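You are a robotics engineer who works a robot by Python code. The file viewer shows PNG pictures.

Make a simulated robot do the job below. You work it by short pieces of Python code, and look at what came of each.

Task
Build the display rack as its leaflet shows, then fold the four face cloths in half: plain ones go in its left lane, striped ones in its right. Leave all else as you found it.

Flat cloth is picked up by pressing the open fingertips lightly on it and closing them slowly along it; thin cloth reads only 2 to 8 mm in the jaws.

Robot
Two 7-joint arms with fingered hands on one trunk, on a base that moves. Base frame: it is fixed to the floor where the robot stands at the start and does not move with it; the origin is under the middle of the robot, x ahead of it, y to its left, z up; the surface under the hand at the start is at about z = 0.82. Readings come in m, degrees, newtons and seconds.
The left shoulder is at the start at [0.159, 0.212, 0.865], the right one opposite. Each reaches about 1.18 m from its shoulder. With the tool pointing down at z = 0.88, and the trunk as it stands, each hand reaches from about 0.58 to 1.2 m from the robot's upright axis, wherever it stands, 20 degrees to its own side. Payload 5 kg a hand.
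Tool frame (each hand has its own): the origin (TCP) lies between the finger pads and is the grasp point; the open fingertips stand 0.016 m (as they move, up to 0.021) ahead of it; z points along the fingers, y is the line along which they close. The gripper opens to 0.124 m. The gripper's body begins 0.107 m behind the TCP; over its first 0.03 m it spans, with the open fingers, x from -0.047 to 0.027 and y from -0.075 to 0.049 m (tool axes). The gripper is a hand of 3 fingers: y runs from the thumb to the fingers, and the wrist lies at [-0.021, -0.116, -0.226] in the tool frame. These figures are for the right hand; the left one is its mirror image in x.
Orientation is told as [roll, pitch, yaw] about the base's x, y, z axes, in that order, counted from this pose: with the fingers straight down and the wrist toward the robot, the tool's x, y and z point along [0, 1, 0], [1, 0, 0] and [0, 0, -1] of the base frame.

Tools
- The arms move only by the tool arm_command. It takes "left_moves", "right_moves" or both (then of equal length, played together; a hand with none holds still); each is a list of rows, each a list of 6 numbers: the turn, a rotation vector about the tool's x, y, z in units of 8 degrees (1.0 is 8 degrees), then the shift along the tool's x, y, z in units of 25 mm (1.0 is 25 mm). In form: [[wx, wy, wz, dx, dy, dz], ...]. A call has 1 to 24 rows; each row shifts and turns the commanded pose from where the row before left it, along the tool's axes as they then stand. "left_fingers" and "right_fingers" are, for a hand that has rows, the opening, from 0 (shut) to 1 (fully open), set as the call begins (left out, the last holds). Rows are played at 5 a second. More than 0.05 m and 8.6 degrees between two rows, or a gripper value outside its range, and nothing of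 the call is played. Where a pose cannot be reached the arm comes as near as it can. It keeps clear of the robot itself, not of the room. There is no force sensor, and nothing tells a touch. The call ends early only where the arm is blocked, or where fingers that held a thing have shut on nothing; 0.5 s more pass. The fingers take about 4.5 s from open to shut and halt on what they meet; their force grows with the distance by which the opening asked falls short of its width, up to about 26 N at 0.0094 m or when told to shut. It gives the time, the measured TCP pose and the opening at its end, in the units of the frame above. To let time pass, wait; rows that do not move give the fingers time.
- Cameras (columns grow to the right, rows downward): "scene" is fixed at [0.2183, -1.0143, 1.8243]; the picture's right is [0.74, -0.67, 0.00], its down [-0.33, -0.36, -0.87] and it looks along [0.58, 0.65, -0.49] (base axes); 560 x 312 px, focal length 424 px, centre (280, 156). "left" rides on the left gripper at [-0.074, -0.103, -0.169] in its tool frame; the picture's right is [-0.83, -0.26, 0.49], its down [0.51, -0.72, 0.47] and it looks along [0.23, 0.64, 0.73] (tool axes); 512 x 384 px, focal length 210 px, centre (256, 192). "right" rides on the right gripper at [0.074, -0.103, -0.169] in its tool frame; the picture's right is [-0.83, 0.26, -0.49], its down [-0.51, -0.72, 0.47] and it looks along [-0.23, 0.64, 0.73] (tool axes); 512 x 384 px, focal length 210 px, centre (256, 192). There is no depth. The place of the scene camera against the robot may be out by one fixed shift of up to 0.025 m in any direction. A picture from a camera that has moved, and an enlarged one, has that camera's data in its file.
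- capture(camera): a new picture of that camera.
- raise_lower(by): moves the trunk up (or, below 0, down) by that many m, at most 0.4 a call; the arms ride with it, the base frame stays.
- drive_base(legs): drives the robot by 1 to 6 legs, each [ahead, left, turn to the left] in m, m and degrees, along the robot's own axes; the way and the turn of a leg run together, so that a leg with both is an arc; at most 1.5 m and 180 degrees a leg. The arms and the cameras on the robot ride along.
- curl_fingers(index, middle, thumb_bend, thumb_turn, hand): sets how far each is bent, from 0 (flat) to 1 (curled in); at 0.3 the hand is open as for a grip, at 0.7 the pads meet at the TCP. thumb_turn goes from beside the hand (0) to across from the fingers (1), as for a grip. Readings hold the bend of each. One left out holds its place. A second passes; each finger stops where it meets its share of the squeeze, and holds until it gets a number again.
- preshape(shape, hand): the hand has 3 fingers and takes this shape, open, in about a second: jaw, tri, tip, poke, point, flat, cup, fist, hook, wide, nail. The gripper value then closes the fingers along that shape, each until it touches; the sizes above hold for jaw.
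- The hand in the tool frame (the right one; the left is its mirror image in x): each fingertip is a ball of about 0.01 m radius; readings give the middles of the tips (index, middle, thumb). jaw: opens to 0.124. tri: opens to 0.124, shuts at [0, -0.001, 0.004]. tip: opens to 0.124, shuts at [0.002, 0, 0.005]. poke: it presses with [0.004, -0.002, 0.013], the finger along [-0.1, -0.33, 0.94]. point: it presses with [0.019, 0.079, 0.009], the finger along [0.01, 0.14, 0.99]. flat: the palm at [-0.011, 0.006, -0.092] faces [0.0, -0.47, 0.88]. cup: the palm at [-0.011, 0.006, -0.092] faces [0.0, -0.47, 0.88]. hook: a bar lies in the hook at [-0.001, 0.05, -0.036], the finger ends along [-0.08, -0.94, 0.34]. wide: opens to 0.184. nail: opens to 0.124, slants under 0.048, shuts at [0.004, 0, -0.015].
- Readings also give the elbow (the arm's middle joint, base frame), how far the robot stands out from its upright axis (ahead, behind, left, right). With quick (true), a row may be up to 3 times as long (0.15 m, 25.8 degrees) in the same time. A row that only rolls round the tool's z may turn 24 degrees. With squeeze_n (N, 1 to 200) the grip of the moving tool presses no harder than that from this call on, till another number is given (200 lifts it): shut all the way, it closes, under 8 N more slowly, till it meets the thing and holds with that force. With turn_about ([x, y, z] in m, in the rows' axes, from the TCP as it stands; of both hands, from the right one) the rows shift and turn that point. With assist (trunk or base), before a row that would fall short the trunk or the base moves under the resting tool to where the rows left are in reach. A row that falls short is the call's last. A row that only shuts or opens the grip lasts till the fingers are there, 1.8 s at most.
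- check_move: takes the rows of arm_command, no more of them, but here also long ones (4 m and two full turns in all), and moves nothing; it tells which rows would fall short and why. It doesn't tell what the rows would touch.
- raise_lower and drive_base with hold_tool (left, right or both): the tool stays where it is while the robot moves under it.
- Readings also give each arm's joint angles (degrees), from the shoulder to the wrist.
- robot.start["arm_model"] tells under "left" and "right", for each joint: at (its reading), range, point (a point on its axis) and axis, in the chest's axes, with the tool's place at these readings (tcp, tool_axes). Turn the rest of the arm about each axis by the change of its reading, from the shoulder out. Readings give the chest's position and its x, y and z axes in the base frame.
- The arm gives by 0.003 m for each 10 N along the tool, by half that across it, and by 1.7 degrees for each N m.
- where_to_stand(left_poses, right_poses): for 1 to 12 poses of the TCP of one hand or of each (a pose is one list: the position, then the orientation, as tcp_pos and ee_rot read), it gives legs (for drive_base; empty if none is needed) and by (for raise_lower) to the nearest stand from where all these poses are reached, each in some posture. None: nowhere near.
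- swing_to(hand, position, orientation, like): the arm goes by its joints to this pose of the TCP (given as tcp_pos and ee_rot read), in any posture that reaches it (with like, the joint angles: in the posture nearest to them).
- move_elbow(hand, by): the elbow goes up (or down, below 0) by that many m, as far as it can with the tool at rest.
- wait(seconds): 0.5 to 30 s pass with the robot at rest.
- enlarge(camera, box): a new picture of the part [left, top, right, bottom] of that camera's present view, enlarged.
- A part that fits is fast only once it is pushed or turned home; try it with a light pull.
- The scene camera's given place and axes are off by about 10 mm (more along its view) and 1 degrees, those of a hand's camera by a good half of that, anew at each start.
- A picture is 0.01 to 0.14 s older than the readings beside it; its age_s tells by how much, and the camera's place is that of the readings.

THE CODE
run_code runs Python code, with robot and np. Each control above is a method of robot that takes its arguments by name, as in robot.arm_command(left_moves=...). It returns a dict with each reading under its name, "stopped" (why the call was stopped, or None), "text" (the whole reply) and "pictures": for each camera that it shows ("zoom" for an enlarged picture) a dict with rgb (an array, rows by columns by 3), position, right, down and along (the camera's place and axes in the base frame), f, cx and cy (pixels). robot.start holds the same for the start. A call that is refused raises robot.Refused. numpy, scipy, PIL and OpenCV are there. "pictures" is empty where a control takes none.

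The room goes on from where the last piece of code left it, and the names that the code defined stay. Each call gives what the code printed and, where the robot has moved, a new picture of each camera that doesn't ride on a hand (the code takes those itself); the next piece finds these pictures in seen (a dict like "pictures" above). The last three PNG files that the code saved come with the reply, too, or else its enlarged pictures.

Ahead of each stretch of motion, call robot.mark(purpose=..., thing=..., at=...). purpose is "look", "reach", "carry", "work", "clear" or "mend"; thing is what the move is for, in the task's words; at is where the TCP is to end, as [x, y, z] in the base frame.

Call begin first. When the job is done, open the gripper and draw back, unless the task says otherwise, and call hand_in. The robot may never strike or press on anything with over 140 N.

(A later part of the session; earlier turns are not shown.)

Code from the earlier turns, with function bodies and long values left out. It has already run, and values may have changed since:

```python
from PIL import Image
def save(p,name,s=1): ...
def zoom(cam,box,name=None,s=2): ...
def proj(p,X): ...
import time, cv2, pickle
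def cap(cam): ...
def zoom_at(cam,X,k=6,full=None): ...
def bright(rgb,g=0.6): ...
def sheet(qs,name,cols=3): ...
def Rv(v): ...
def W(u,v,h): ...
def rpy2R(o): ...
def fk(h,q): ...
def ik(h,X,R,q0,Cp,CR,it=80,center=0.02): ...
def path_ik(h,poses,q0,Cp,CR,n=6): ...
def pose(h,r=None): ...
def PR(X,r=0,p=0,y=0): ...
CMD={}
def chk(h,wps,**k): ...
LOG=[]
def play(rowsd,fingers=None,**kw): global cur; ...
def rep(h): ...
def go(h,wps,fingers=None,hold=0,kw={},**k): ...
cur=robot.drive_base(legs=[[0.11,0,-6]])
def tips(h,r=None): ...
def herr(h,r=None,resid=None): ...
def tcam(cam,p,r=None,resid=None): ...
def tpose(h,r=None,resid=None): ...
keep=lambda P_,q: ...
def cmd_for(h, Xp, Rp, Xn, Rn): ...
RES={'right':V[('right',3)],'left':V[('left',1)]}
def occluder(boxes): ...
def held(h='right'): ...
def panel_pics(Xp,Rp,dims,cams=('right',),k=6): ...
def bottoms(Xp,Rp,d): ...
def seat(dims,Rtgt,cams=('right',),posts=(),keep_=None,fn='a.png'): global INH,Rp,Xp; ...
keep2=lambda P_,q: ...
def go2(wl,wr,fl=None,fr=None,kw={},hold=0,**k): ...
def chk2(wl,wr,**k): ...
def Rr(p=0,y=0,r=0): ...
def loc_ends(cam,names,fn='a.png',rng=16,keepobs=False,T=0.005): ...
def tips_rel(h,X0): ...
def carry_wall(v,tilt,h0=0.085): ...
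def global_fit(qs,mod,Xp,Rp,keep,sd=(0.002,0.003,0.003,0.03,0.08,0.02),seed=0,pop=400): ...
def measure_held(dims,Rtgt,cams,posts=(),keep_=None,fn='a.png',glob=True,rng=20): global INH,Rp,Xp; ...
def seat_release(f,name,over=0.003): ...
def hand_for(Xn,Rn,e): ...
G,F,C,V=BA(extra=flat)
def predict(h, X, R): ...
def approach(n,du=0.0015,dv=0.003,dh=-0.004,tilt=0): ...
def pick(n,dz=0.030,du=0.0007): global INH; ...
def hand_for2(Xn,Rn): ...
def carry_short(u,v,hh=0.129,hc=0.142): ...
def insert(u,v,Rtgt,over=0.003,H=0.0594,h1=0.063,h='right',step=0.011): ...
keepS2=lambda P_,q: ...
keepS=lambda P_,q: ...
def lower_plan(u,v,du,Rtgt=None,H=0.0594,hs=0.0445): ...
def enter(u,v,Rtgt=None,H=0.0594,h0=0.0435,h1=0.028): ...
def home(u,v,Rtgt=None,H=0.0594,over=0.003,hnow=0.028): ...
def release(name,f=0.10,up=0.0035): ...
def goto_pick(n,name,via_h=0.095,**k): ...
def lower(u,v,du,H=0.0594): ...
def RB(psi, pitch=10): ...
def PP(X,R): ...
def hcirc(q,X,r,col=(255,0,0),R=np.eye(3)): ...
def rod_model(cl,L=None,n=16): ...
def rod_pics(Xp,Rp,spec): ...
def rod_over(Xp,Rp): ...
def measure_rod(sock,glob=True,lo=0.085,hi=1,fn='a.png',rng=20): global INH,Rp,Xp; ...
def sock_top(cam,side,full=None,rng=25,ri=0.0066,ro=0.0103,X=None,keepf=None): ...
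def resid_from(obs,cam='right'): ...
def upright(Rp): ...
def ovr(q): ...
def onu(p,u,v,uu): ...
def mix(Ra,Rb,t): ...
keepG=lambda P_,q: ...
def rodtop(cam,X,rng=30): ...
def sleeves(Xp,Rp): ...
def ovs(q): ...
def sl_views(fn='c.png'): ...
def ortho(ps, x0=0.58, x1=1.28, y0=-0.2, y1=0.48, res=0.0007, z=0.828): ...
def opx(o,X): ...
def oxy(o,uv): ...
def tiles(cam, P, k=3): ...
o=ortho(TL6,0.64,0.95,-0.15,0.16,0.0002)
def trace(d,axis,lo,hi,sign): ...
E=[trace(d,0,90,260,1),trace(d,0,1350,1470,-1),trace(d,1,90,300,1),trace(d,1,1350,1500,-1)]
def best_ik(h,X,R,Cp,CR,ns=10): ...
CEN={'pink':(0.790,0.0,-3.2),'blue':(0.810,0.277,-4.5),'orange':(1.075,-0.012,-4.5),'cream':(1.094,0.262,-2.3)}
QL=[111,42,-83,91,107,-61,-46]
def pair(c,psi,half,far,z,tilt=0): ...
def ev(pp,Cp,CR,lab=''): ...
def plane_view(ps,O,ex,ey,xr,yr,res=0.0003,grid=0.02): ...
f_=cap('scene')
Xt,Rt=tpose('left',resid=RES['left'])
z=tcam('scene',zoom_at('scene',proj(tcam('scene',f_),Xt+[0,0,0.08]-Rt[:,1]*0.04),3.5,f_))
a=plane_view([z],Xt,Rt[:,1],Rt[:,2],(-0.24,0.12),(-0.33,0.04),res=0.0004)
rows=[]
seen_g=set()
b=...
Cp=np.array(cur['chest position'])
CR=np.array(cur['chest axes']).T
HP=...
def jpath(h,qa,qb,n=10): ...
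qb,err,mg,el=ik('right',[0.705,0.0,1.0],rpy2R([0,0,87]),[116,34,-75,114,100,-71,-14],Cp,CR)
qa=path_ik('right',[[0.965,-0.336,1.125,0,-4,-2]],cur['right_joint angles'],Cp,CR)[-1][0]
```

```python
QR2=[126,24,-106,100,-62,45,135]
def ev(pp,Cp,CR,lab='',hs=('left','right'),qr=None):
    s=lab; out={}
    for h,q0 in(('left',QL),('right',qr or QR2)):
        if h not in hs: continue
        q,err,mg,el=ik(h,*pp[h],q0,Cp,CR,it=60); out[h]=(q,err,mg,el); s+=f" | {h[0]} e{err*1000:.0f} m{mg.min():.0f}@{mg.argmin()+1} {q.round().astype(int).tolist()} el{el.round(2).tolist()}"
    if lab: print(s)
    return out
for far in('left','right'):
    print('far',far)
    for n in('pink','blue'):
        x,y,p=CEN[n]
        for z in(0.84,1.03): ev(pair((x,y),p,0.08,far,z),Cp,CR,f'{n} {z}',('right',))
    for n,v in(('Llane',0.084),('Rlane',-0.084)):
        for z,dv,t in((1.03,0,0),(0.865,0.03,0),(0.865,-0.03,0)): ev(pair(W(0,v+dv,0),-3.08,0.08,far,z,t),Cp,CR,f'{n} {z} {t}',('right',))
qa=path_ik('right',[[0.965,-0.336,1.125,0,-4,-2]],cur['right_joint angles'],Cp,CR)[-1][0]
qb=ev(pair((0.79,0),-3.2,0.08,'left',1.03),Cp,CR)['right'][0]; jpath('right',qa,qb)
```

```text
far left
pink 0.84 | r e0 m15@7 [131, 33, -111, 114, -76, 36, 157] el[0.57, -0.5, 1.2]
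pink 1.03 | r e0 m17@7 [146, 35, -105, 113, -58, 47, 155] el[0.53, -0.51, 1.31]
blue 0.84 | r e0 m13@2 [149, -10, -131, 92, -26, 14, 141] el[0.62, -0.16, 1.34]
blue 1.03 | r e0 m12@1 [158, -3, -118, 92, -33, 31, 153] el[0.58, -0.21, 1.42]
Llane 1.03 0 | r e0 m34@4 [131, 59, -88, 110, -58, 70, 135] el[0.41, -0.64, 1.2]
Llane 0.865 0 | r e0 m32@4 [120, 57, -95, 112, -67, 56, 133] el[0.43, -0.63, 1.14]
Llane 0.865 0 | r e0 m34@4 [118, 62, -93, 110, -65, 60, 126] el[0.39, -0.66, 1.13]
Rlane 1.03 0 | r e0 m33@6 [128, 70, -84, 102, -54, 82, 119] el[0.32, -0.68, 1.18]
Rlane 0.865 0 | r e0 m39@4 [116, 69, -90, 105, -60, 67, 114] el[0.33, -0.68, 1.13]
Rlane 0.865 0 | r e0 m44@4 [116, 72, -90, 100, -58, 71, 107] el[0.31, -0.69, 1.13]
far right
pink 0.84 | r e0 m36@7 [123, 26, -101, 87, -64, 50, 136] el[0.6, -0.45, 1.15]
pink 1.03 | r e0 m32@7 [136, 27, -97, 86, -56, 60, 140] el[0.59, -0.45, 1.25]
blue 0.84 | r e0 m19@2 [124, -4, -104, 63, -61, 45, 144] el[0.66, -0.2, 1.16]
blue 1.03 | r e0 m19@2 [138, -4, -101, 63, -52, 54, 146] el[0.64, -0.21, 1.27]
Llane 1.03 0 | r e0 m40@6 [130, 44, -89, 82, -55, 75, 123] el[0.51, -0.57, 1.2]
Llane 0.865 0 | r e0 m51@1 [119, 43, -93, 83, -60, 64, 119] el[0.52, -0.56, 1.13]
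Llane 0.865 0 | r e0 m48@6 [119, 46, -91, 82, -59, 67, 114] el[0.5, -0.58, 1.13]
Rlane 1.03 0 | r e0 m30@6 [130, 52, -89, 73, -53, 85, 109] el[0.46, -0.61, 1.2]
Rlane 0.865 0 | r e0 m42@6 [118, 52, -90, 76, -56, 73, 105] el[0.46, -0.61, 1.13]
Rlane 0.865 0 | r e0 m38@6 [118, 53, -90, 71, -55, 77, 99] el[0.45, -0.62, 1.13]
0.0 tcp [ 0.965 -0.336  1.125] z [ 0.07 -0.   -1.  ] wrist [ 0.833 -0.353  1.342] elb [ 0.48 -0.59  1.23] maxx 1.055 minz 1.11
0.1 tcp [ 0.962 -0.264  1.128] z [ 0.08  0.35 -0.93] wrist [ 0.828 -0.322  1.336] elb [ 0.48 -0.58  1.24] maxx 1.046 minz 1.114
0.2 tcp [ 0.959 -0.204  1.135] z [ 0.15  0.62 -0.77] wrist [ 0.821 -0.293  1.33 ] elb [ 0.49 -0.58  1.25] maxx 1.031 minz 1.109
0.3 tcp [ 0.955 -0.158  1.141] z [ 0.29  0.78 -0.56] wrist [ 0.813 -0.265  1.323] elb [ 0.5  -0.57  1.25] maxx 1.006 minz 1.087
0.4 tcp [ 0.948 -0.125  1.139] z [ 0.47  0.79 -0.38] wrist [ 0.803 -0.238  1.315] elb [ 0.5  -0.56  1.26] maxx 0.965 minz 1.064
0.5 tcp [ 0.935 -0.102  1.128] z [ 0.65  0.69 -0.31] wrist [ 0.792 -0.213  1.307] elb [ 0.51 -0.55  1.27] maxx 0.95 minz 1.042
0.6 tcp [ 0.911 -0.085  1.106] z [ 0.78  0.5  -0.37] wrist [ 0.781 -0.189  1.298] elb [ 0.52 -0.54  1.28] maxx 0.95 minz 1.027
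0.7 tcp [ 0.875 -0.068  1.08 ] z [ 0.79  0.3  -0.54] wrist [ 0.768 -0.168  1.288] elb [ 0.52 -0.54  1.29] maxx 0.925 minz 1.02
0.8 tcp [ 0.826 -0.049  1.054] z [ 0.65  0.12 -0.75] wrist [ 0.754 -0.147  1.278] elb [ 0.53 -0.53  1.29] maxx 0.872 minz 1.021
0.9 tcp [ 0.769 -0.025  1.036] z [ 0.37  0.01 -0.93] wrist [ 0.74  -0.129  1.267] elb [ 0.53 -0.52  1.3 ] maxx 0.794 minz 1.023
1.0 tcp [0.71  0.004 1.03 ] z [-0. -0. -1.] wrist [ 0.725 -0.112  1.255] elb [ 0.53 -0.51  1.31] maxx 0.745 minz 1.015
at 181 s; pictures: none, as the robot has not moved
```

```python
def e2xy(e,axis): 
    return oxy(o,np.c_[e[:,0],e[:,1]]+0.5) if axis==0 else oxy(o,np.c_[e[:,1],e[:,0]]+0.5)
farE,nearE,leftE,rightE=e2xy(E[0],0),e2xy(E[1],0),e2xy(E[2],1),e2xy(E[3],1)
for x in(0.90,0.873,0.83,0.79,0.75,0.713):
    yl=np.median(leftE[np.abs(leftE[:,0]-x)<0.004,1]); yr=np.median(rightE[np.abs(rightE[:,0]-x)<0.004,1]); print(x,round(yl,4),round(yr,4),'mid',round((yl+yr)/2,4),'w',round(yl-yr,4))
for y in(0.1,0.06,0.03,0,-0.025):
    xf=np.median(farE[np.abs(farE[:,1]-y)<0.004,0]); xn=np.median(nearE[np.abs(nearE[:,1]-y)<0.004,0]); print(y,round(xf,4),round(xn,4),round((xf+xn)/2,4),round(xf-xn,4))
qa=path_ik('right',[[0.972,-0.336,1.125,0,-4,-2],[0.93,-0.32,1.135,0,-4,3]],cur['right_joint angles'],Cp,CR)[-1][0]
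qb=ev(pair((0.793,0),-3.2,0.08,'right',1.0),Cp,CR,'x')['right'][0]; jpath('right',qa,qb)
```

```text
0.9 0.1225 -0.1263 mid -0.0019 w 0.2488
0.873 0.1221 -0.1257 mid -0.0018 w 0.2478
0.83 0.1255 -0.1273 mid -0.0009 w 0.2528
0.79 0.1307 -0.1266 mid 0.0021 w 0.2573
0.75 0.1336 -0.1203 mid 0.0067 w 0.2538
0.713 0.1355 -0.114 mid 0.0107 w 0.2495
0.1 0.9201 0.6727 0.7964 0.2474
0.06 0.9203 0.672 0.7961 0.2483
0.03 0.9221 0.6688 0.7955 0.2533
0 0.9227 0.6671 0.7949 0.2556
-0.025 0.9197 0.6665 0.7931 0.2531
x | l e0 m25@4 [116, 52, -72, 119, 106, -68, -22] el[0.58, 0.52, 1.13] | r e0 m33@7 [134, 27, -98, 86, -57, 58, 139] el[0.59, -0.45, 1.23]
0.0 tcp [ 0.93  -0.32   1.135] z [ 0.07  0.   -1.  ] wrist [ 0.8   -0.348  1.352] elb [ 0.46 -0.61  1.23] maxx 1.02 minz 1.12
0.1 tcp [ 0.938 -0.261  1.128] z [ 0.03  0.35 -0.94] wrist [ 0.814 -0.326  1.34 ] elb [ 0.48 -0.59  1.23] maxx 1.025 minz 1.114
0.2 tcp [ 0.951 -0.212  1.127] z [ 0.09  0.62 -0.78] wrist [ 0.826 -0.304  1.328] elb [ 0.49 -0.58  1.23] maxx 1.028 minz 1.098
0.3 tcp [ 0.965 -0.174  1.125] z [ 0.23  0.78 -0.59] wrist [ 0.838 -0.282  1.316] elb [ 0.51 -0.57  1.23] maxx 1.019 minz 1.069
0.4 tcp [ 0.979 -0.147  1.116] z [ 0.43  0.8  -0.43] wrist [ 0.848 -0.259  1.304] elb [ 0.52 -0.55  1.23] maxx 0.995 minz 1.041
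0.5 tcp [ 0.986 -0.129  1.1  ] z [ 0.62  0.69 -0.37] wrist [ 0.857 -0.236  1.291] elb [ 0.54 -0.54  1.23] maxx 1.006 minz 1.017
0.6 tcp [ 0.983 -0.113  1.076] z [ 0.75  0.5  -0.43] wrist [ 0.866 -0.213  1.278] elb [ 0.55 -0.52  1.23] maxx 1.027 minz 1.0
0.7 tcp [ 0.968 -0.096  1.049] z [ 0.76  0.28 -0.58] wrist [ 0.873 -0.19   1.265] elb [ 0.56 -0.5   1.23] maxx 1.022 minz 0.992
0.8 tcp [ 0.942 -0.073  1.024] z [ 0.62  0.1  -0.78] wrist [ 0.879 -0.167  1.252] elb [ 0.57 -0.49  1.23] maxx 0.989 minz 0.992
0.9 tcp [ 0.908 -0.043  1.007] z [ 0.35 -0.   -0.94] wrist [ 0.884 -0.144  1.239] elb [ 0.58 -0.47  1.23] maxx 0.933 minz 0.993
1.0 tcp [ 0.873 -0.004  1.   ] z [-0. -0. -1.] wrist [ 0.888 -0.121  1.225] elb [ 0.59 -0.45  1.23] maxx 0.907 minz 0.985
at 181 s; pictures: none, as the robot has not moved
```

```python
X0,R0=CMD['right']
wp=[(X0+[-0.001,0,0.042],R0),PR([0.93,-0.30,1.14],0,0,-8),PR([0.86,-0.17,1.14],0,0,-35)]
chk('right',wp,blend=0.02)
robot.mark(purpose='clear',thing='sign',at=[0.86,-0.17,1.14])
go('right',wp,fingers=0.45,blend=0.02)
Cp=np.array(cur['chest position']); CR=np.array(cur['chest axes']).T
qb=ev(pair((0.794,0.003),-4.0,0.08,'right',1.0),Cp,CR,'x')['right'][0]; jpath('right',cur['right_joint angles'],qb)
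save(cap('right'),'a.png',2)
```

```text
9 rows; every row is in reach
right fingertips at the last pose, as now bent (base frame): [[0.882, -0.176, 1.134], [0.868, -0.196, 1.134], [0.839, -0.156, 1.136]]
t=182.9 right [ 0.8587 -0.17    1.1388] [0.3, -0.3, -35.4] gap 0.0545 off [-1.3  0.  -1.2] mm [ 0.1 -0.4 -0.4] q [154.3, 33.3, -104.1, 105.0, -100.8, 92.2, -82.5] elbz 1.3669
x | l e0 m25@4 [116, 52, -72, 119, 106, -68, -23] el[0.57, 0.52, 1.13] | r e0 m32@7 [134, 27, -98, 86, -57, 58, 140] el[0.59, -0.45, 1.24]
0.0 tcp [ 0.859 -0.17   1.139] z [ 0.01  0.   -1.  ] wrist [ 0.75  -0.12   1.363] elb [ 0.51 -0.49  1.37] maxx 0.941 minz 1.124
0.1 tcp [ 0.875 -0.139  1.124] z [ 0.1   0.26 -0.96] wrist [ 0.766 -0.12   1.353] elb [ 0.52 -0.49  1.36] maxx 0.943 minz 1.11
0.2 tcp [ 0.893 -0.115  1.114] z [ 0.24  0.45 -0.86] wrist [ 0.781 -0.119  1.342] elb [ 0.53 -0.49  1.34] maxx 0.935 minz 1.081
0.3 tcp [ 0.909 -0.099  1.103] z [ 0.4   0.53 -0.75] wrist [ 0.795 -0.119  1.33 ] elb [ 0.54 -0.48  1.33] maxx 0.918 minz 1.052
0.4 tcp [ 0.921 -0.089  1.09 ] z [ 0.56  0.51 -0.65] wrist [ 0.81  -0.118  1.317] elb [ 0.55 -0.48  1.32] maxx 0.944 minz 1.025
0.5 tcp [ 0.927 -0.083  1.074] z [ 0.68  0.4  -0.61] wrist [ 0.824 -0.118  1.304] elb [ 0.56 -0.47  1.31] maxx 0.971 minz 1.003
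0.6 tcp [ 0.926 -0.078  1.055] z [ 0.73  0.23 -0.64] wrist [ 0.837 -0.118  1.29 ] elb [ 0.57 -0.47  1.29] maxx 0.982 minz 0.989
0.7 tcp [ 0.918 -0.069  1.034] z [ 0.67  0.07 -0.73] wrist [ 0.851 -0.118  1.275] elb [ 0.57 -0.46  1.28] maxx 0.974 minz 0.982
0.8 tcp [ 0.904 -0.054  1.017] z [ 0.52 -0.04 -0.85] wrist [ 0.863 -0.119  1.259] elb [ 0.58 -0.46  1.27] maxx 0.949 minz 0.984
0.9 tcp [ 0.888 -0.031  1.004] z [ 0.28 -0.07 -0.96] wrist [ 0.875 -0.119  1.243] elb [ 0.59 -0.46  1.25] maxx 0.91 minz 0.99
1.0 tcp [ 0.874 -0.003  1.   ] z [ 0. -0. -1.] wrist [ 0.887 -0.119  1.225] elb [ 0.59 -0.45  1.24] maxx 0.909 minz 0.985
at 183 s; pictures: scene, a.png
```

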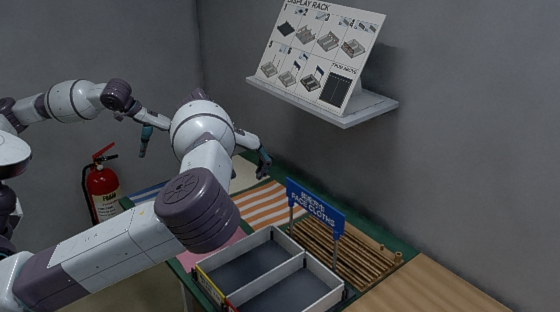

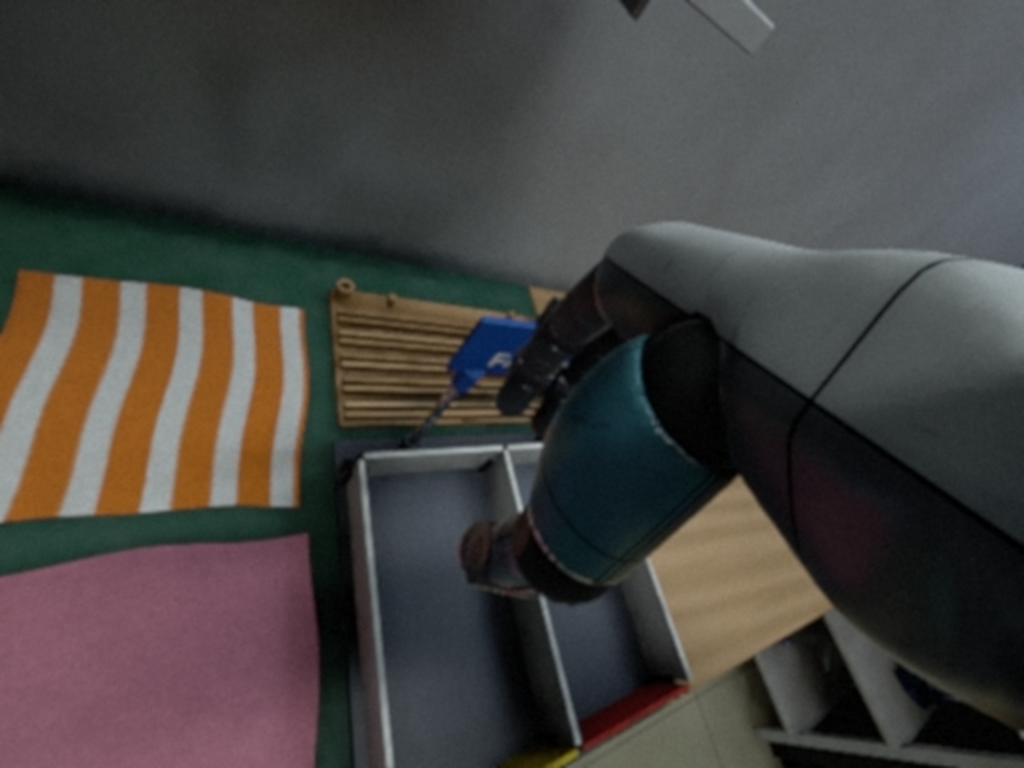

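```python
z=zoom('scene',[180,160,400,312],'b.png',2.5)
Xr=np.array([0.874,-0.002,1.0])
robot.mark(purpose='reach',thing='pink face cloth',at=[0.874,-0.002,0.842])
try:
    cur=robot.swing_to(hand='right',position=Xr.tolist(),orientation=[0,0,86.0],like=[float(x) for x in qb]); LOG.append({k:v for k,v in cur.items() if k!='pictures'})
    CMD['right']=(Xr,rpy2R([0,0,86.0])); print(cur['stopped']); rep('right'); print(cur['text'][:600])
except robot.Refused as e: print('refused',e)
save(cap('right'),'a.png',2)
```

```text
None
t=188.6 right [ 0.8747 -0.0023  0.9995] [0.0, 0.2, 86.1] gap 0.0545 off [ 0.7 -0.3 -0.5] mm [-0.2  0.   0.1] q [133.7, 26.5, -97.8, 86.3, -57.3, 57.8, 140.0] elbz 1.2361
time_s: 188.6
left_tcp_pos: [0.7987, 0.2408, 1.0607]
left_ee_rot: [0.1, -0.1, -24.7]
left_finger_gap: 0.1237
left_shape: jaw
left_bend: [0.3, 0.3, 0.3, 0.97]
left_fingertips: [[-0.009, 0.0708, 0.0043], [0.0163, 0.0718, 0.0052], [0.0002, -0.0721, 0.002]]
left_joint angles: [130.2, 75.6, -80.9, 122.0, 82.3, -70.4, 30.0]
left_elbow: [0.4191, 0.633, 1.1819]
right_tcp_pos: [0.8747, -0.0023, 0.9995]
right_ee_rot: [0.0, 0.2, 86.1]
right_finger_gap: 0.0545
right_shape: jaw
right_bend: [0.52, 0.52, 0.54, 1.0]
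right_fingertips: [[0.008, 0.0377, 0.0052], [-0.0161, 0.0378, 0.0046], [0.0003, -0.038, 0.0031
at 189 s; pictures: scene, b.png, a.png
```

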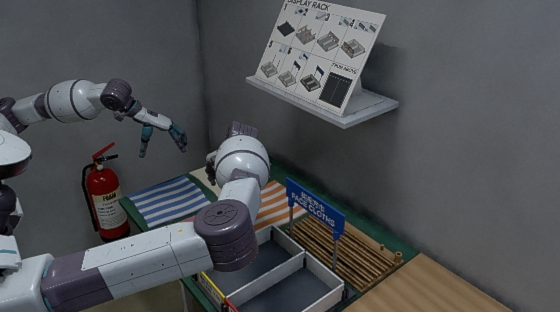

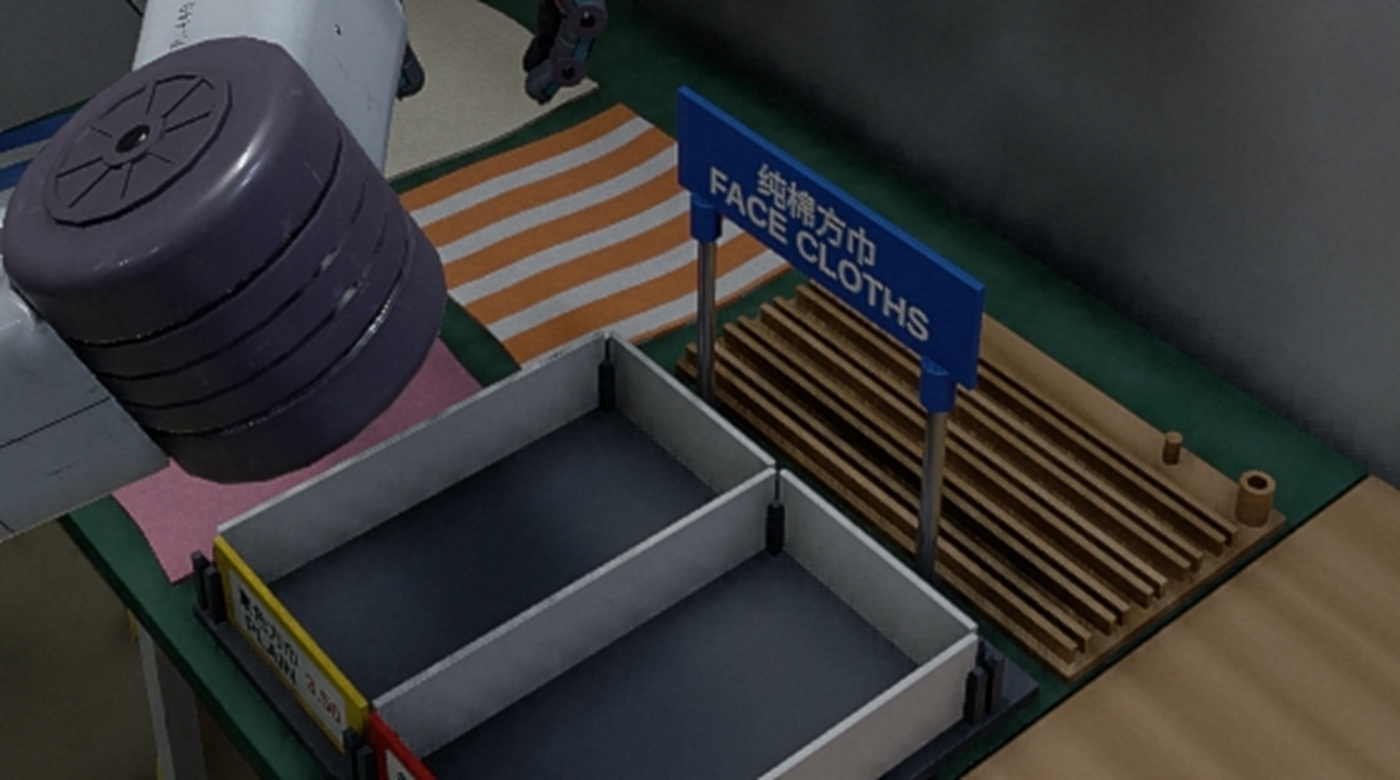

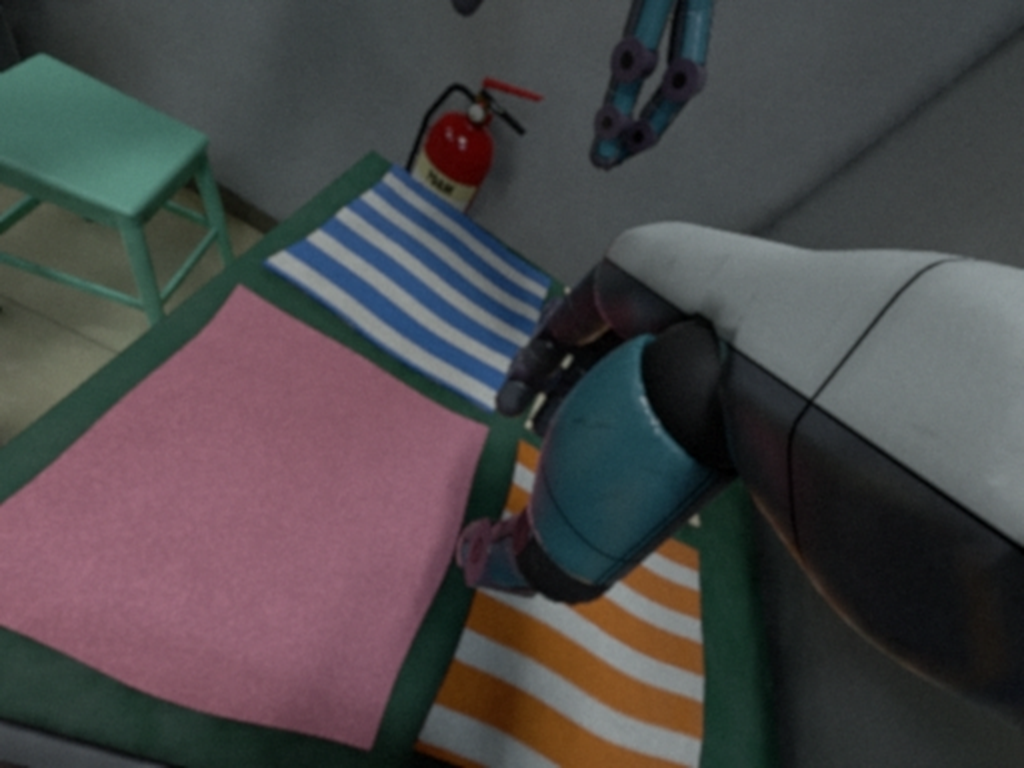

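```python
PR_stool=tcam('right',cap('right'),resid=RES['right'])
bx=np.array([[x,y,0.828] for x in(0.62,0.96) for y in(-0.16,0.44)])
TR=tiles('right',bx,3); oR=ortho(TR)
a=oR['rgb'].copy(); a=bright(a,0.7).copy()
for e in(farE,nearE,leftE,rightE):
    for u,v in opx(oR,e[::12]): 
        if 0<=v<a.shape[0] and 0<=u<a.shape[1]: a[int(v),int(u)]=(255,255,0)
Image.fromarray(a[430:930,440:940]).resize((1250,1250),Image.BICUBIC).save('a.png')
print(herr('right')[1]*1000, herr('left')[1]*1000)
```

```text
[ 0.0476  0.3541  1.9729 -3.9048 -4.8744  1.4925] [ 0.2567 -0.7854  0.594   1.5563 -2.1034 -2.2913]
at 189 s; pictures: a.png
```

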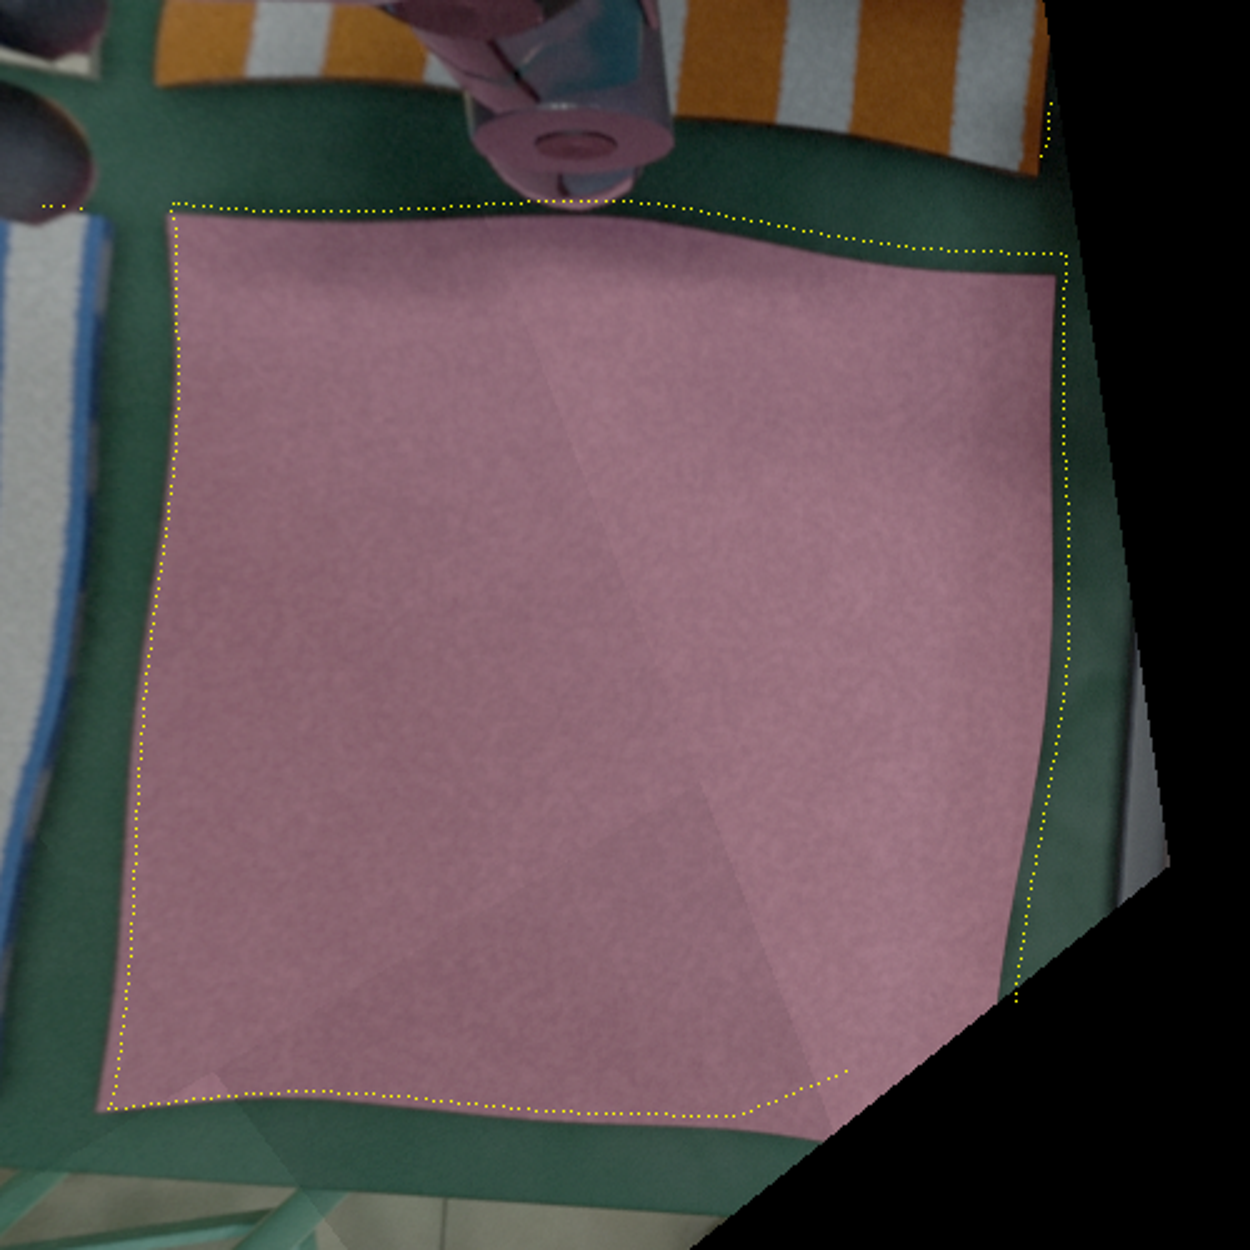

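```python
TX=Rv(np.array([np.radians(-0.8),0,0]))
def HR(h,psi): return rpy2R([0,0,psi+(-90 if h=='left' else 90)])@TX
psi=-4.0
PT_={'right':np.array([0.873,0.0,0.875]),'left':np.array([0.713,0.012,0.875])}
wl=[PR([0.73,0.11,0.98],0,0,-72),(PT_['left']+[0,0.008,0.035],HR('left',psi)),(PT_['left'],HR('left',psi))]
wr=[(PT_['right'],HR('right',psi))]
chk2(wl,wr,ang=7.5)
robot.mark(purpose='reach',thing='pink face cloth',at=[0.793,0.005,0.842])
```

```text
13 every row is in reach
left fingertips at the last pose, as now bent (base frame): [[0.698, -0.058, 0.873], [0.723, -0.061, 0.872], [0.717, 0.084, 0.873]]
right fingertips at the last pose, as now bent (base frame): [[0.868, 0.038, 0.87], [0.892, 0.037, 0.87], [0.87, -0.038, 0.871]]
at 189 s; pictures: scene
```

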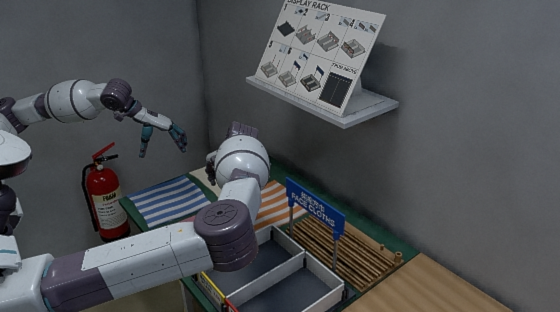

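```python
go2(wl,wr,fl=0.45,ang=7.5)
print(cur['left_fingertips'],cur['right_fingertips'],cur['chest position'])
Image.fromarray(np.hstack([cv2.resize(bright(cap(c)['rgb'],0.7),None,fx=1.5,fy=1.5,interpolation=cv2.INTER_CUBIC) for c in('left','right')])).save('a.png')
RES0={'left':np.zeros(6),'right':np.zeros(6)}
def tiles(cam,P,k=3,resid=None):
    full=cap(cam); fc=tcam(cam,full,resid=resid); H_,W_=full['rgb'].shape[:2]
    P=P[(P-fc['position'])@np.array(fc['along'])>0.02]; uv=proj(fc,P); lo=np.clip(uv.min(0),0,[W_,H_]); hi=np.clip(uv.max(0),0,[W_,H_]); out=[fc]
    if k<=1: return out
    w,h_=W_/k*0.95,H_/k*0.95
    for cx in np.linspace(lo[0]+w/2,hi[0]-w/2,max(1,int(np.ceil((hi[0]-lo[0])/w)))):
        for cy in np.linspace(lo[1]+h_/2,hi[1]-h_/2,max(1,int(np.ceil((hi[1]-lo[1])/h_)))):
            out.append(tcam(cam,zoom_at(cam,np.array([cx,cy]),k,full),resid=resid))
    return out
def top2(c,half=0.16,z=0.828,cams=('left','right'),fn='b.png',marks=None,k=2,res=0.0004):
    g=np.array([[c[0]+a,c[1]+b,z] for a in np.linspace(-half,half,7) for b in np.linspace(-half,half,7)]); os_=[]; ims=[]
    for cam in cams:
        o_=ortho(tiles(cam,g,k if cam!='scene' else 5),c[0]-half,c[0]+half,c[1]-half,c[1]+half,res,z); os_.append(o_); im=bright(o_['rgb'],0.7).copy()
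        for X in (marks if marks is not None else []):
            u,v=opx(o_,X)[0]; cv2.drawMarker(im,(int(u),int(v)),(255,255,0),cv2.MARKER_CROSS,12,1)
        ims.append(im)
    Image.fromarray(np.hstack(ims)).save(fn); return os_
mk=[tpose(h)[0]+s*0.125*pose(h)[1][:,1] for h in('left','right') for s in(-1,0,1)]
OO=top2((0.793,0.005),marks=mk)
```

```text
t=191.6 left [0.7118 0.0124 0.8761] [-0.3, -0.8, -94.0] gap 0.056 off [-1.2  0.4  1.1] mm [ 0.   0.3 -0. ] q [112.9, 54.7, -85.4, 119.3, 101.0, -55.8, -29.2] elbz 1.1049
t=191.6 right [0.873  0.0003 0.875 ] [0.0, -0.5, 86.1] gap 0.0545 off [0.  0.3 0. ] mm [-0.3  0.   0.1] q [125.5, 26.4, -100.9, 86.9, -62.0, 50.2, 137.1] elbz 1.1697
[[-0.0077, 0.0381, 0.0058], [0.015, 0.0375, 0.0051], [-0.0004, -0.0387, 0.0036]] [[0.008, 0.0377, 0.0052], [-0.0161, 0.0378, 0.0046], [0.0003, -0.038, 0.0031]] [0.1835, -0.0128, 1.1655]
at 192 s; pictures: scene, a.png, b.png
```

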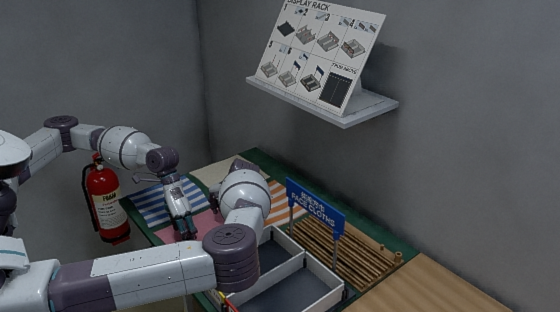

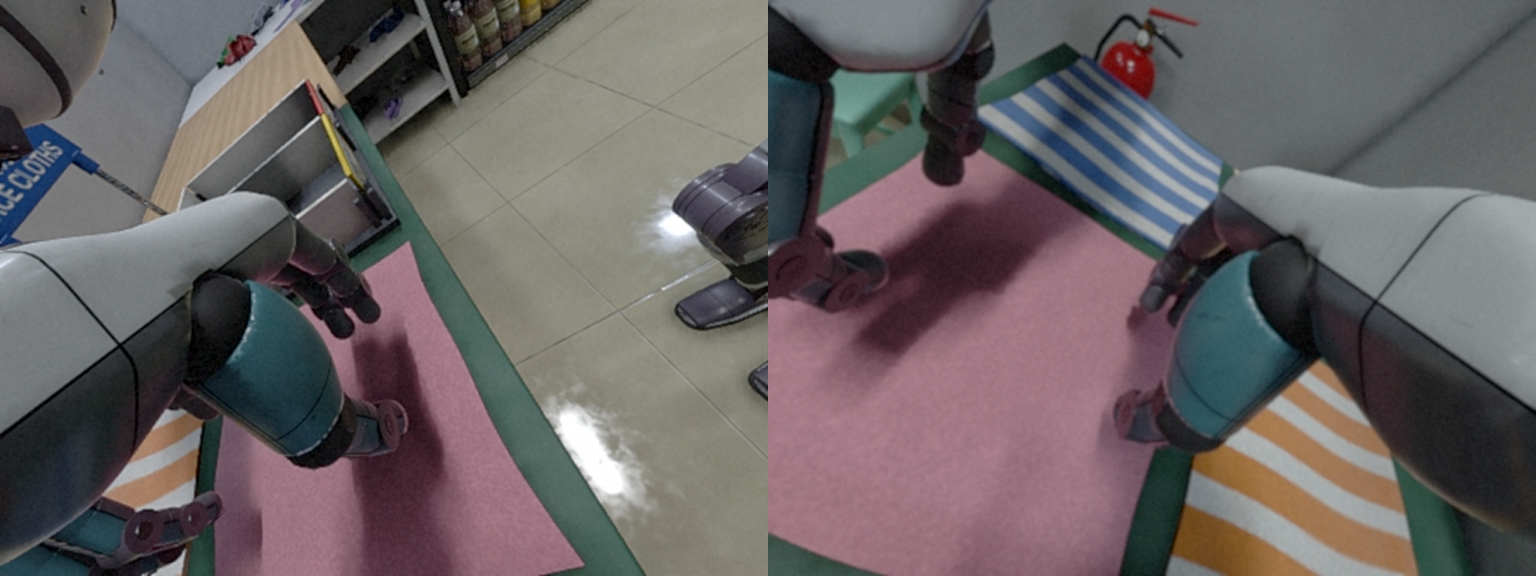

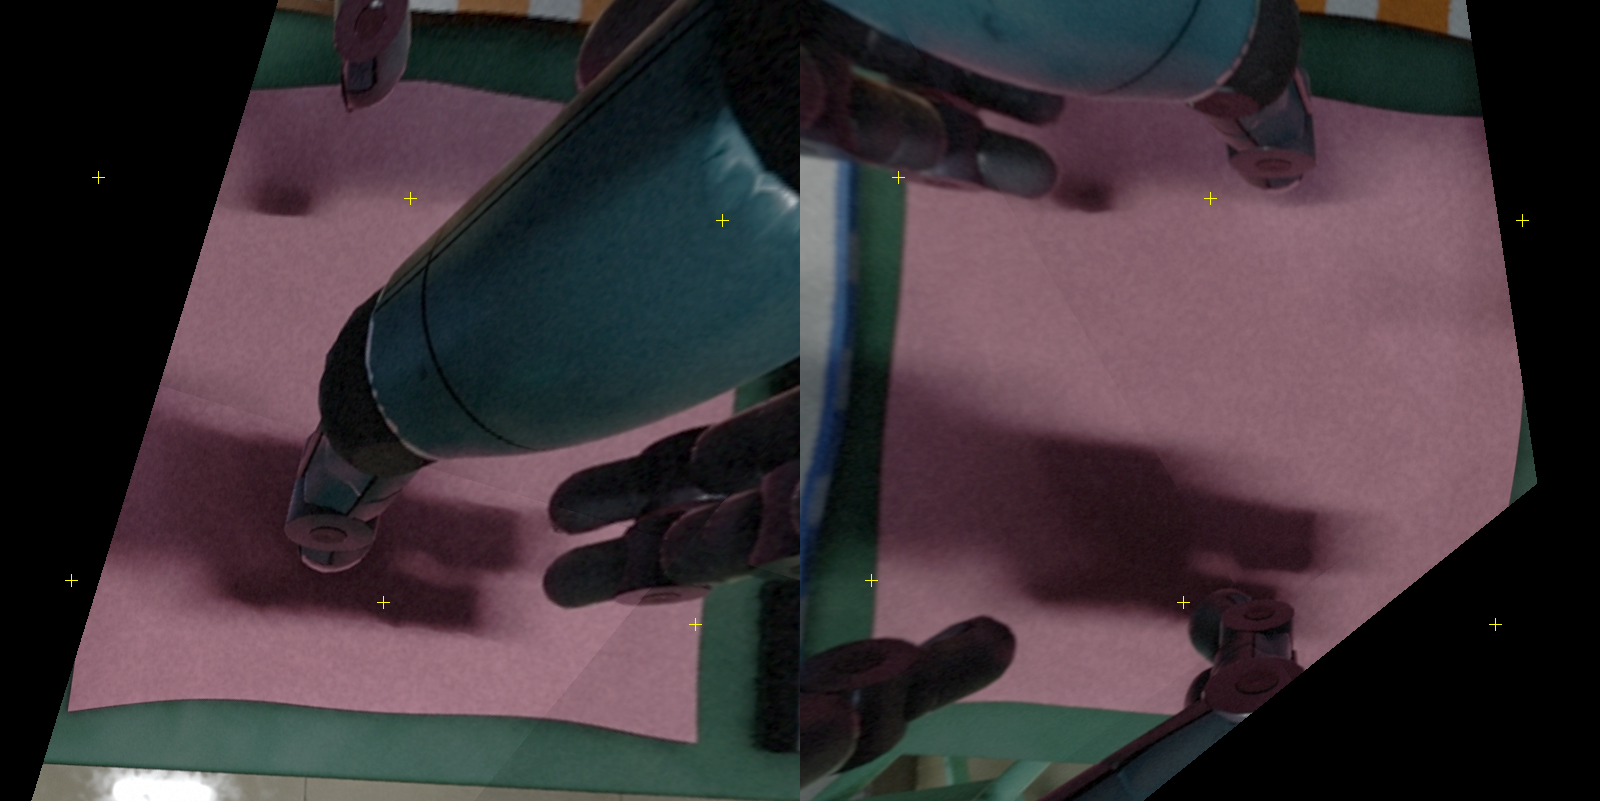

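```python
PT_={'right':np.array([0.873,-0.0018,0.8385]),'left':np.array([0.7135,0.0095,0.8392])}
go2([(PT_['left'],HR('left',psi))],[(PT_['right'],HR('right',psi))],n=4)
def both(fn='a.png',s=1.5):
    Image.fromarray(np.hstack([cv2.resize(bright(cap(c)['rgb'],0.7),None,fx=s,fy=s,interpolation=cv2.INTER_CUBIC) for c in('left','right')])).save(fn)
both(); print(cur['left_fingertips'],cur['right_fingertips']); print(tips('left'),tips('right'))
```

```text
t=192.9 left [0.7122 0.0101 0.8405] [-0.3, -0.8, -94.0] gap 0.056 off [-1.3  0.6  1.3] mm [ 0.   0.3 -0. ] q [110.5, 54.2, -87.2, 118.5, 98.6, -53.2, -30.1] elbz 1.0921
t=192.9 right [ 0.8729 -0.0015  0.8376] [0.0, -0.5, 86.1] gap 0.0545 off [-0.1  0.3 -0.9] mm [-0.3  0.   0.1] q [122.9, 26.2, -101.7, 86.1, -63.2, 48.4, 135.7] elbz 1.1499
[[-0.0077, 0.0381, 0.0058], [0.015, 0.0375, 0.0051], [-0.0004, -0.0387, 0.0036]] [[0.008, 0.0377, 0.0052], [-0.0161, 0.0378, 0.0046], [0.0003, -0.038, 0.0031]]
[[ 0.7018 -0.0274  0.8353]
 [ 0.7245 -0.0284  0.8358]
 [ 0.7145  0.0487  0.8364]] [[ 0.8675  0.0367  0.8327]
 [ 0.8915  0.0352  0.8333]
 [ 0.87   -0.0394  0.8342]]
at 193 s; pictures: scene, a.png
```

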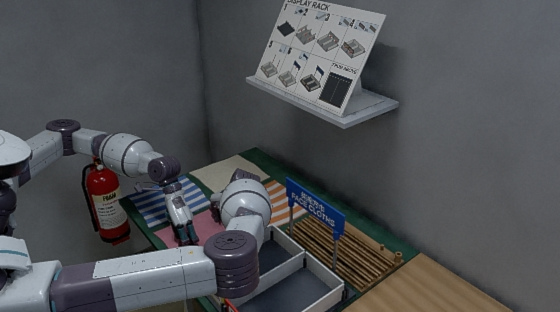

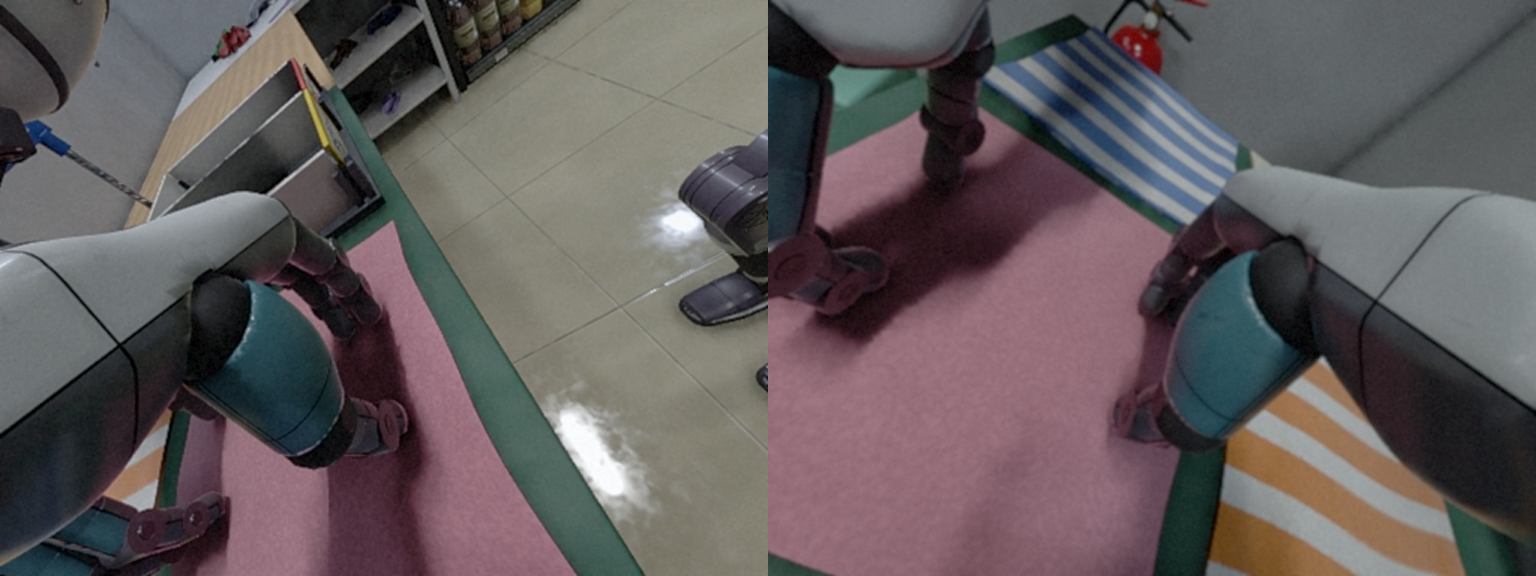

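```python
def tipviews(fn='a.png',k=4):
    qs=[]
    for cam,h in(('left','left'),('right','right'),('right','left'),('left','right'),('scene','left')):
        f_=cap(cam); fc=tcam(cam,f_); X=tpose(h)[0]; uv=proj(fc,X)
        z=zoom_at(cam,uv,k if cam!='scene' else 6,f_); q=dict(z); q['rgb']=cv2.resize(bright(z['rgb'],0.55),(512,384)); qs.append(q)
    sheet(qs,fn)
tipviews(k=3)
```

```text
at 193 s; pictures: a.png
```

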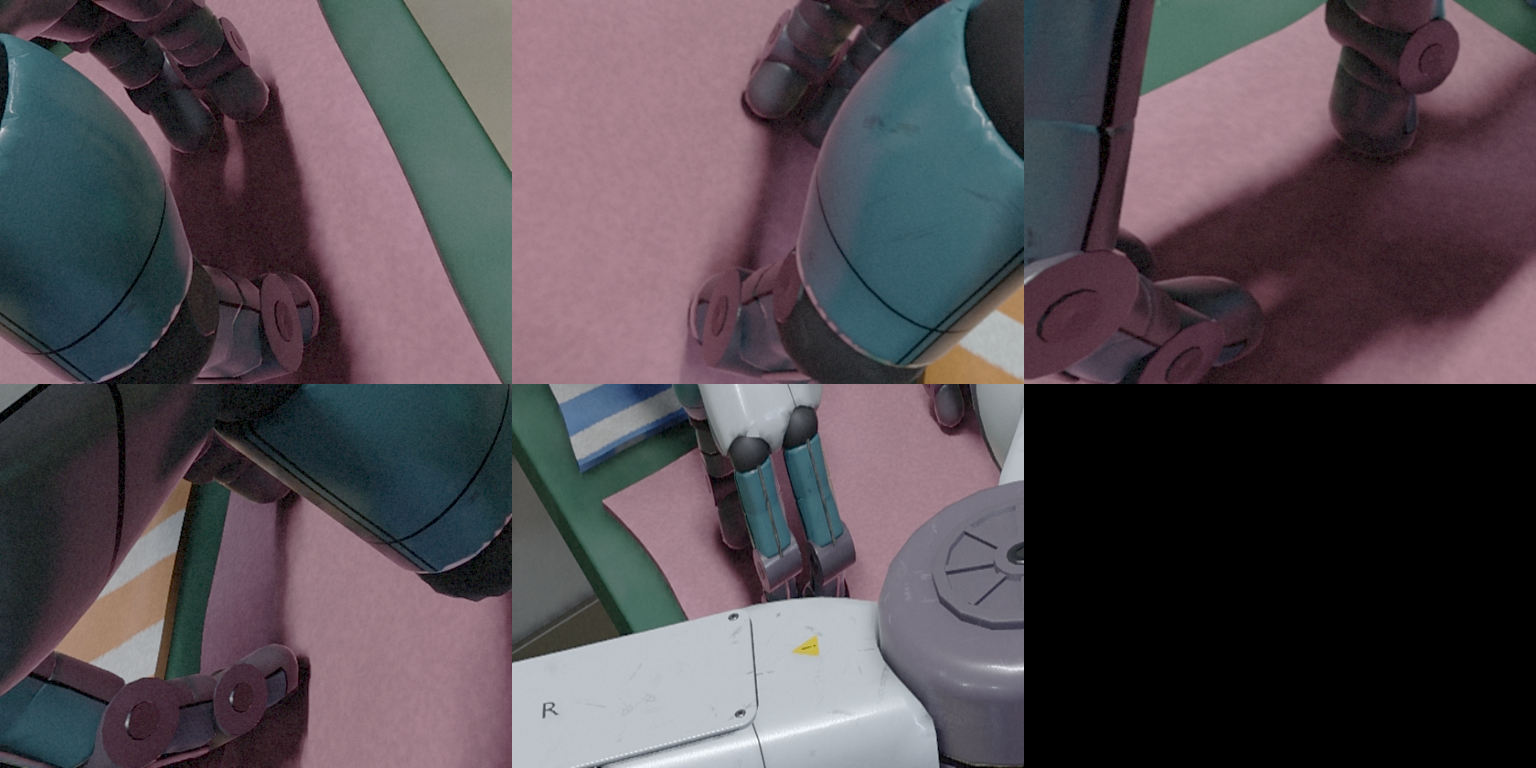

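```python
PT_['right'][2]-=0.003; PT_['left'][2]-=0.004
go2([(PT_['left'],HR('left',psi))],[(PT_['right'],HR('right',psi))],n=1)
print(cur['left_fingertips'],cur['right_fingertips']); print(tips('left'),tips('right'))
```

```text
t=193.5 left [0.7119 0.0095 0.8368] [-0.2, -0.8, -94.0] gap 0.056 off [-1.6  0.   1.6] mm [ 0.   0.2 -0. ] q [110.2, 54.1, -87.3, 118.4, 98.3, -53.0, -30.2] elbz 1.0899
t=193.5 right [ 0.8732 -0.0015  0.8361] [-0.1, -0.6, 86.1] gap 0.0545 off [0.2 0.3 0.6] mm [-0.2 -0.1  0.1] q [122.8, 26.2, -101.8, 86.1, -63.3, 48.2, 135.6] elbz 1.1489
[[-0.0077, 0.0381, 0.0058], [0.015, 0.0375, 0.0051], [-0.0004, -0.0387, 0.0036]] [[0.008, 0.0377, 0.0052], [-0.0154, 0.0361, 0.0053], [-0.0009, -0.0396, 0.003]]
[[ 0.7015 -0.028   0.8316]
 [ 0.7242 -0.029   0.8322]
 [ 0.7142  0.0481  0.8327]] [[ 0.8678  0.0367  0.8313]
 [ 0.891   0.0335  0.8312]
 [ 0.8714 -0.041   0.8327]]
at 193 s; pictures: scene
```

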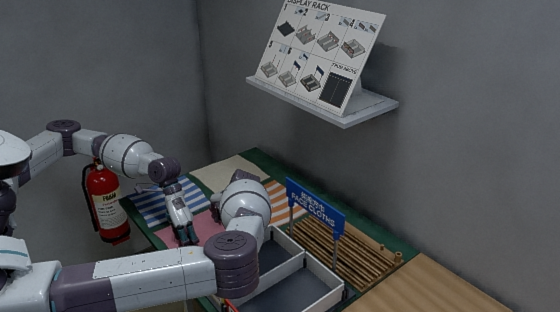

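```python
PT_['right'][2]-=0.0008; PT_['left'][2]-=0.0025
go2([(PT_['left'],HR('left',psi))],[(PT_['right'],HR('right',psi))],n=1)
print(cur['left_fingertips'],cur['right_fingertips']); print(tips('left'),tips('right'))
```

```text
t=194.2 left [0.712  0.0098 0.8358] [-0.1, -0.7, -94.0] gap 0.055 off [-1.5  0.3  3.1] mm [ 0.1  0.1 -0. ] q [110.1, 54.1, -87.3, 118.4, 98.0, -53.0, -30.2] elbz 1.0892
t=194.2 right [ 0.8733 -0.0014  0.8362] [-0.1, -0.6, 86.1] gap 0.0553 off [0.3 0.4 1.5] mm [-0.2 -0.1  0.1] q [122.8, 26.1, -101.8, 86.0, -63.3, 48.2, 135.6] elbz 1.1489
[[-0.0077, 0.0381, 0.0058], [0.0149, 0.0368, 0.0048], [0.0003, -0.0384, 0.0036]] [[0.0091, 0.0372, 0.0052], [-0.0154, 0.0361, 0.0053], [0.0, -0.0391, 0.0032]]
[[ 0.7016 -0.0277  0.8305]
 [ 0.7243 -0.028   0.8314]
 [ 0.715   0.048   0.8317]] [[ 0.8668  0.0364  0.8314]
 [ 0.8911  0.0336  0.8313]
 [ 0.8706 -0.0404  0.8326]]
at 194 s; pictures: scene
```

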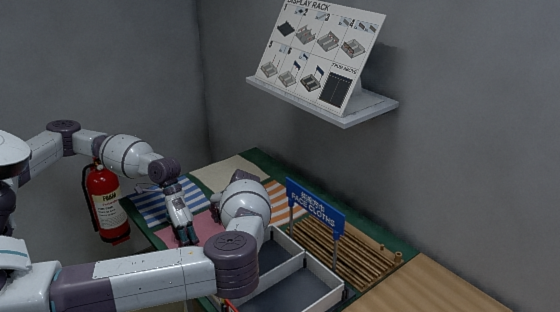

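```python
robot.mark(purpose='work',thing='pink face cloth',at=[0.793,0.005,0.836])
def grip2(f,n=1,**kw):
    play({h:[[0]*6]*n for h in('left','right')},{'left':f,'right':f},**kw); rep('left'); rep('right'); print(cur['left_fingertips'],cur['right_fingertips'])
grip2(0.0,n=11)
both('b.png'); tipviews(k=2.5)
```

```text
t=199.1 left [0.7132 0.0095 0.8361] [0.3, -0.8, -94.1] gap 0.0 off [-0.3  0.   3.4] mm [-0.  -0.3 -0.1] q [110.1, 54.1, -87.3, 118.4, 97.8, -52.9, -30.3] elbz 1.0892
t=199.1 right [ 0.8724 -0.001   0.8368] [0.0, -0.7, 86.1] gap 0.0 off [-0.6  0.8  2.1] mm [-0.1  0.   0.1] q [122.8, 26.2, -101.7, 86.2, -63.2, 48.2, 135.7] elbz 1.1491
[[-0.0084, -0.0023, 0.0019], [0.0148, -0.0009, 0.0025], [0.0001, -0.0214, 0.0034]] [[0.0076, 0.0059, 0.0056], [-0.0157, 0.0045, 0.0032], [-0.002, -0.0142, 0.0044]]
at 199 s; pictures: scene, b.png, a.png
```

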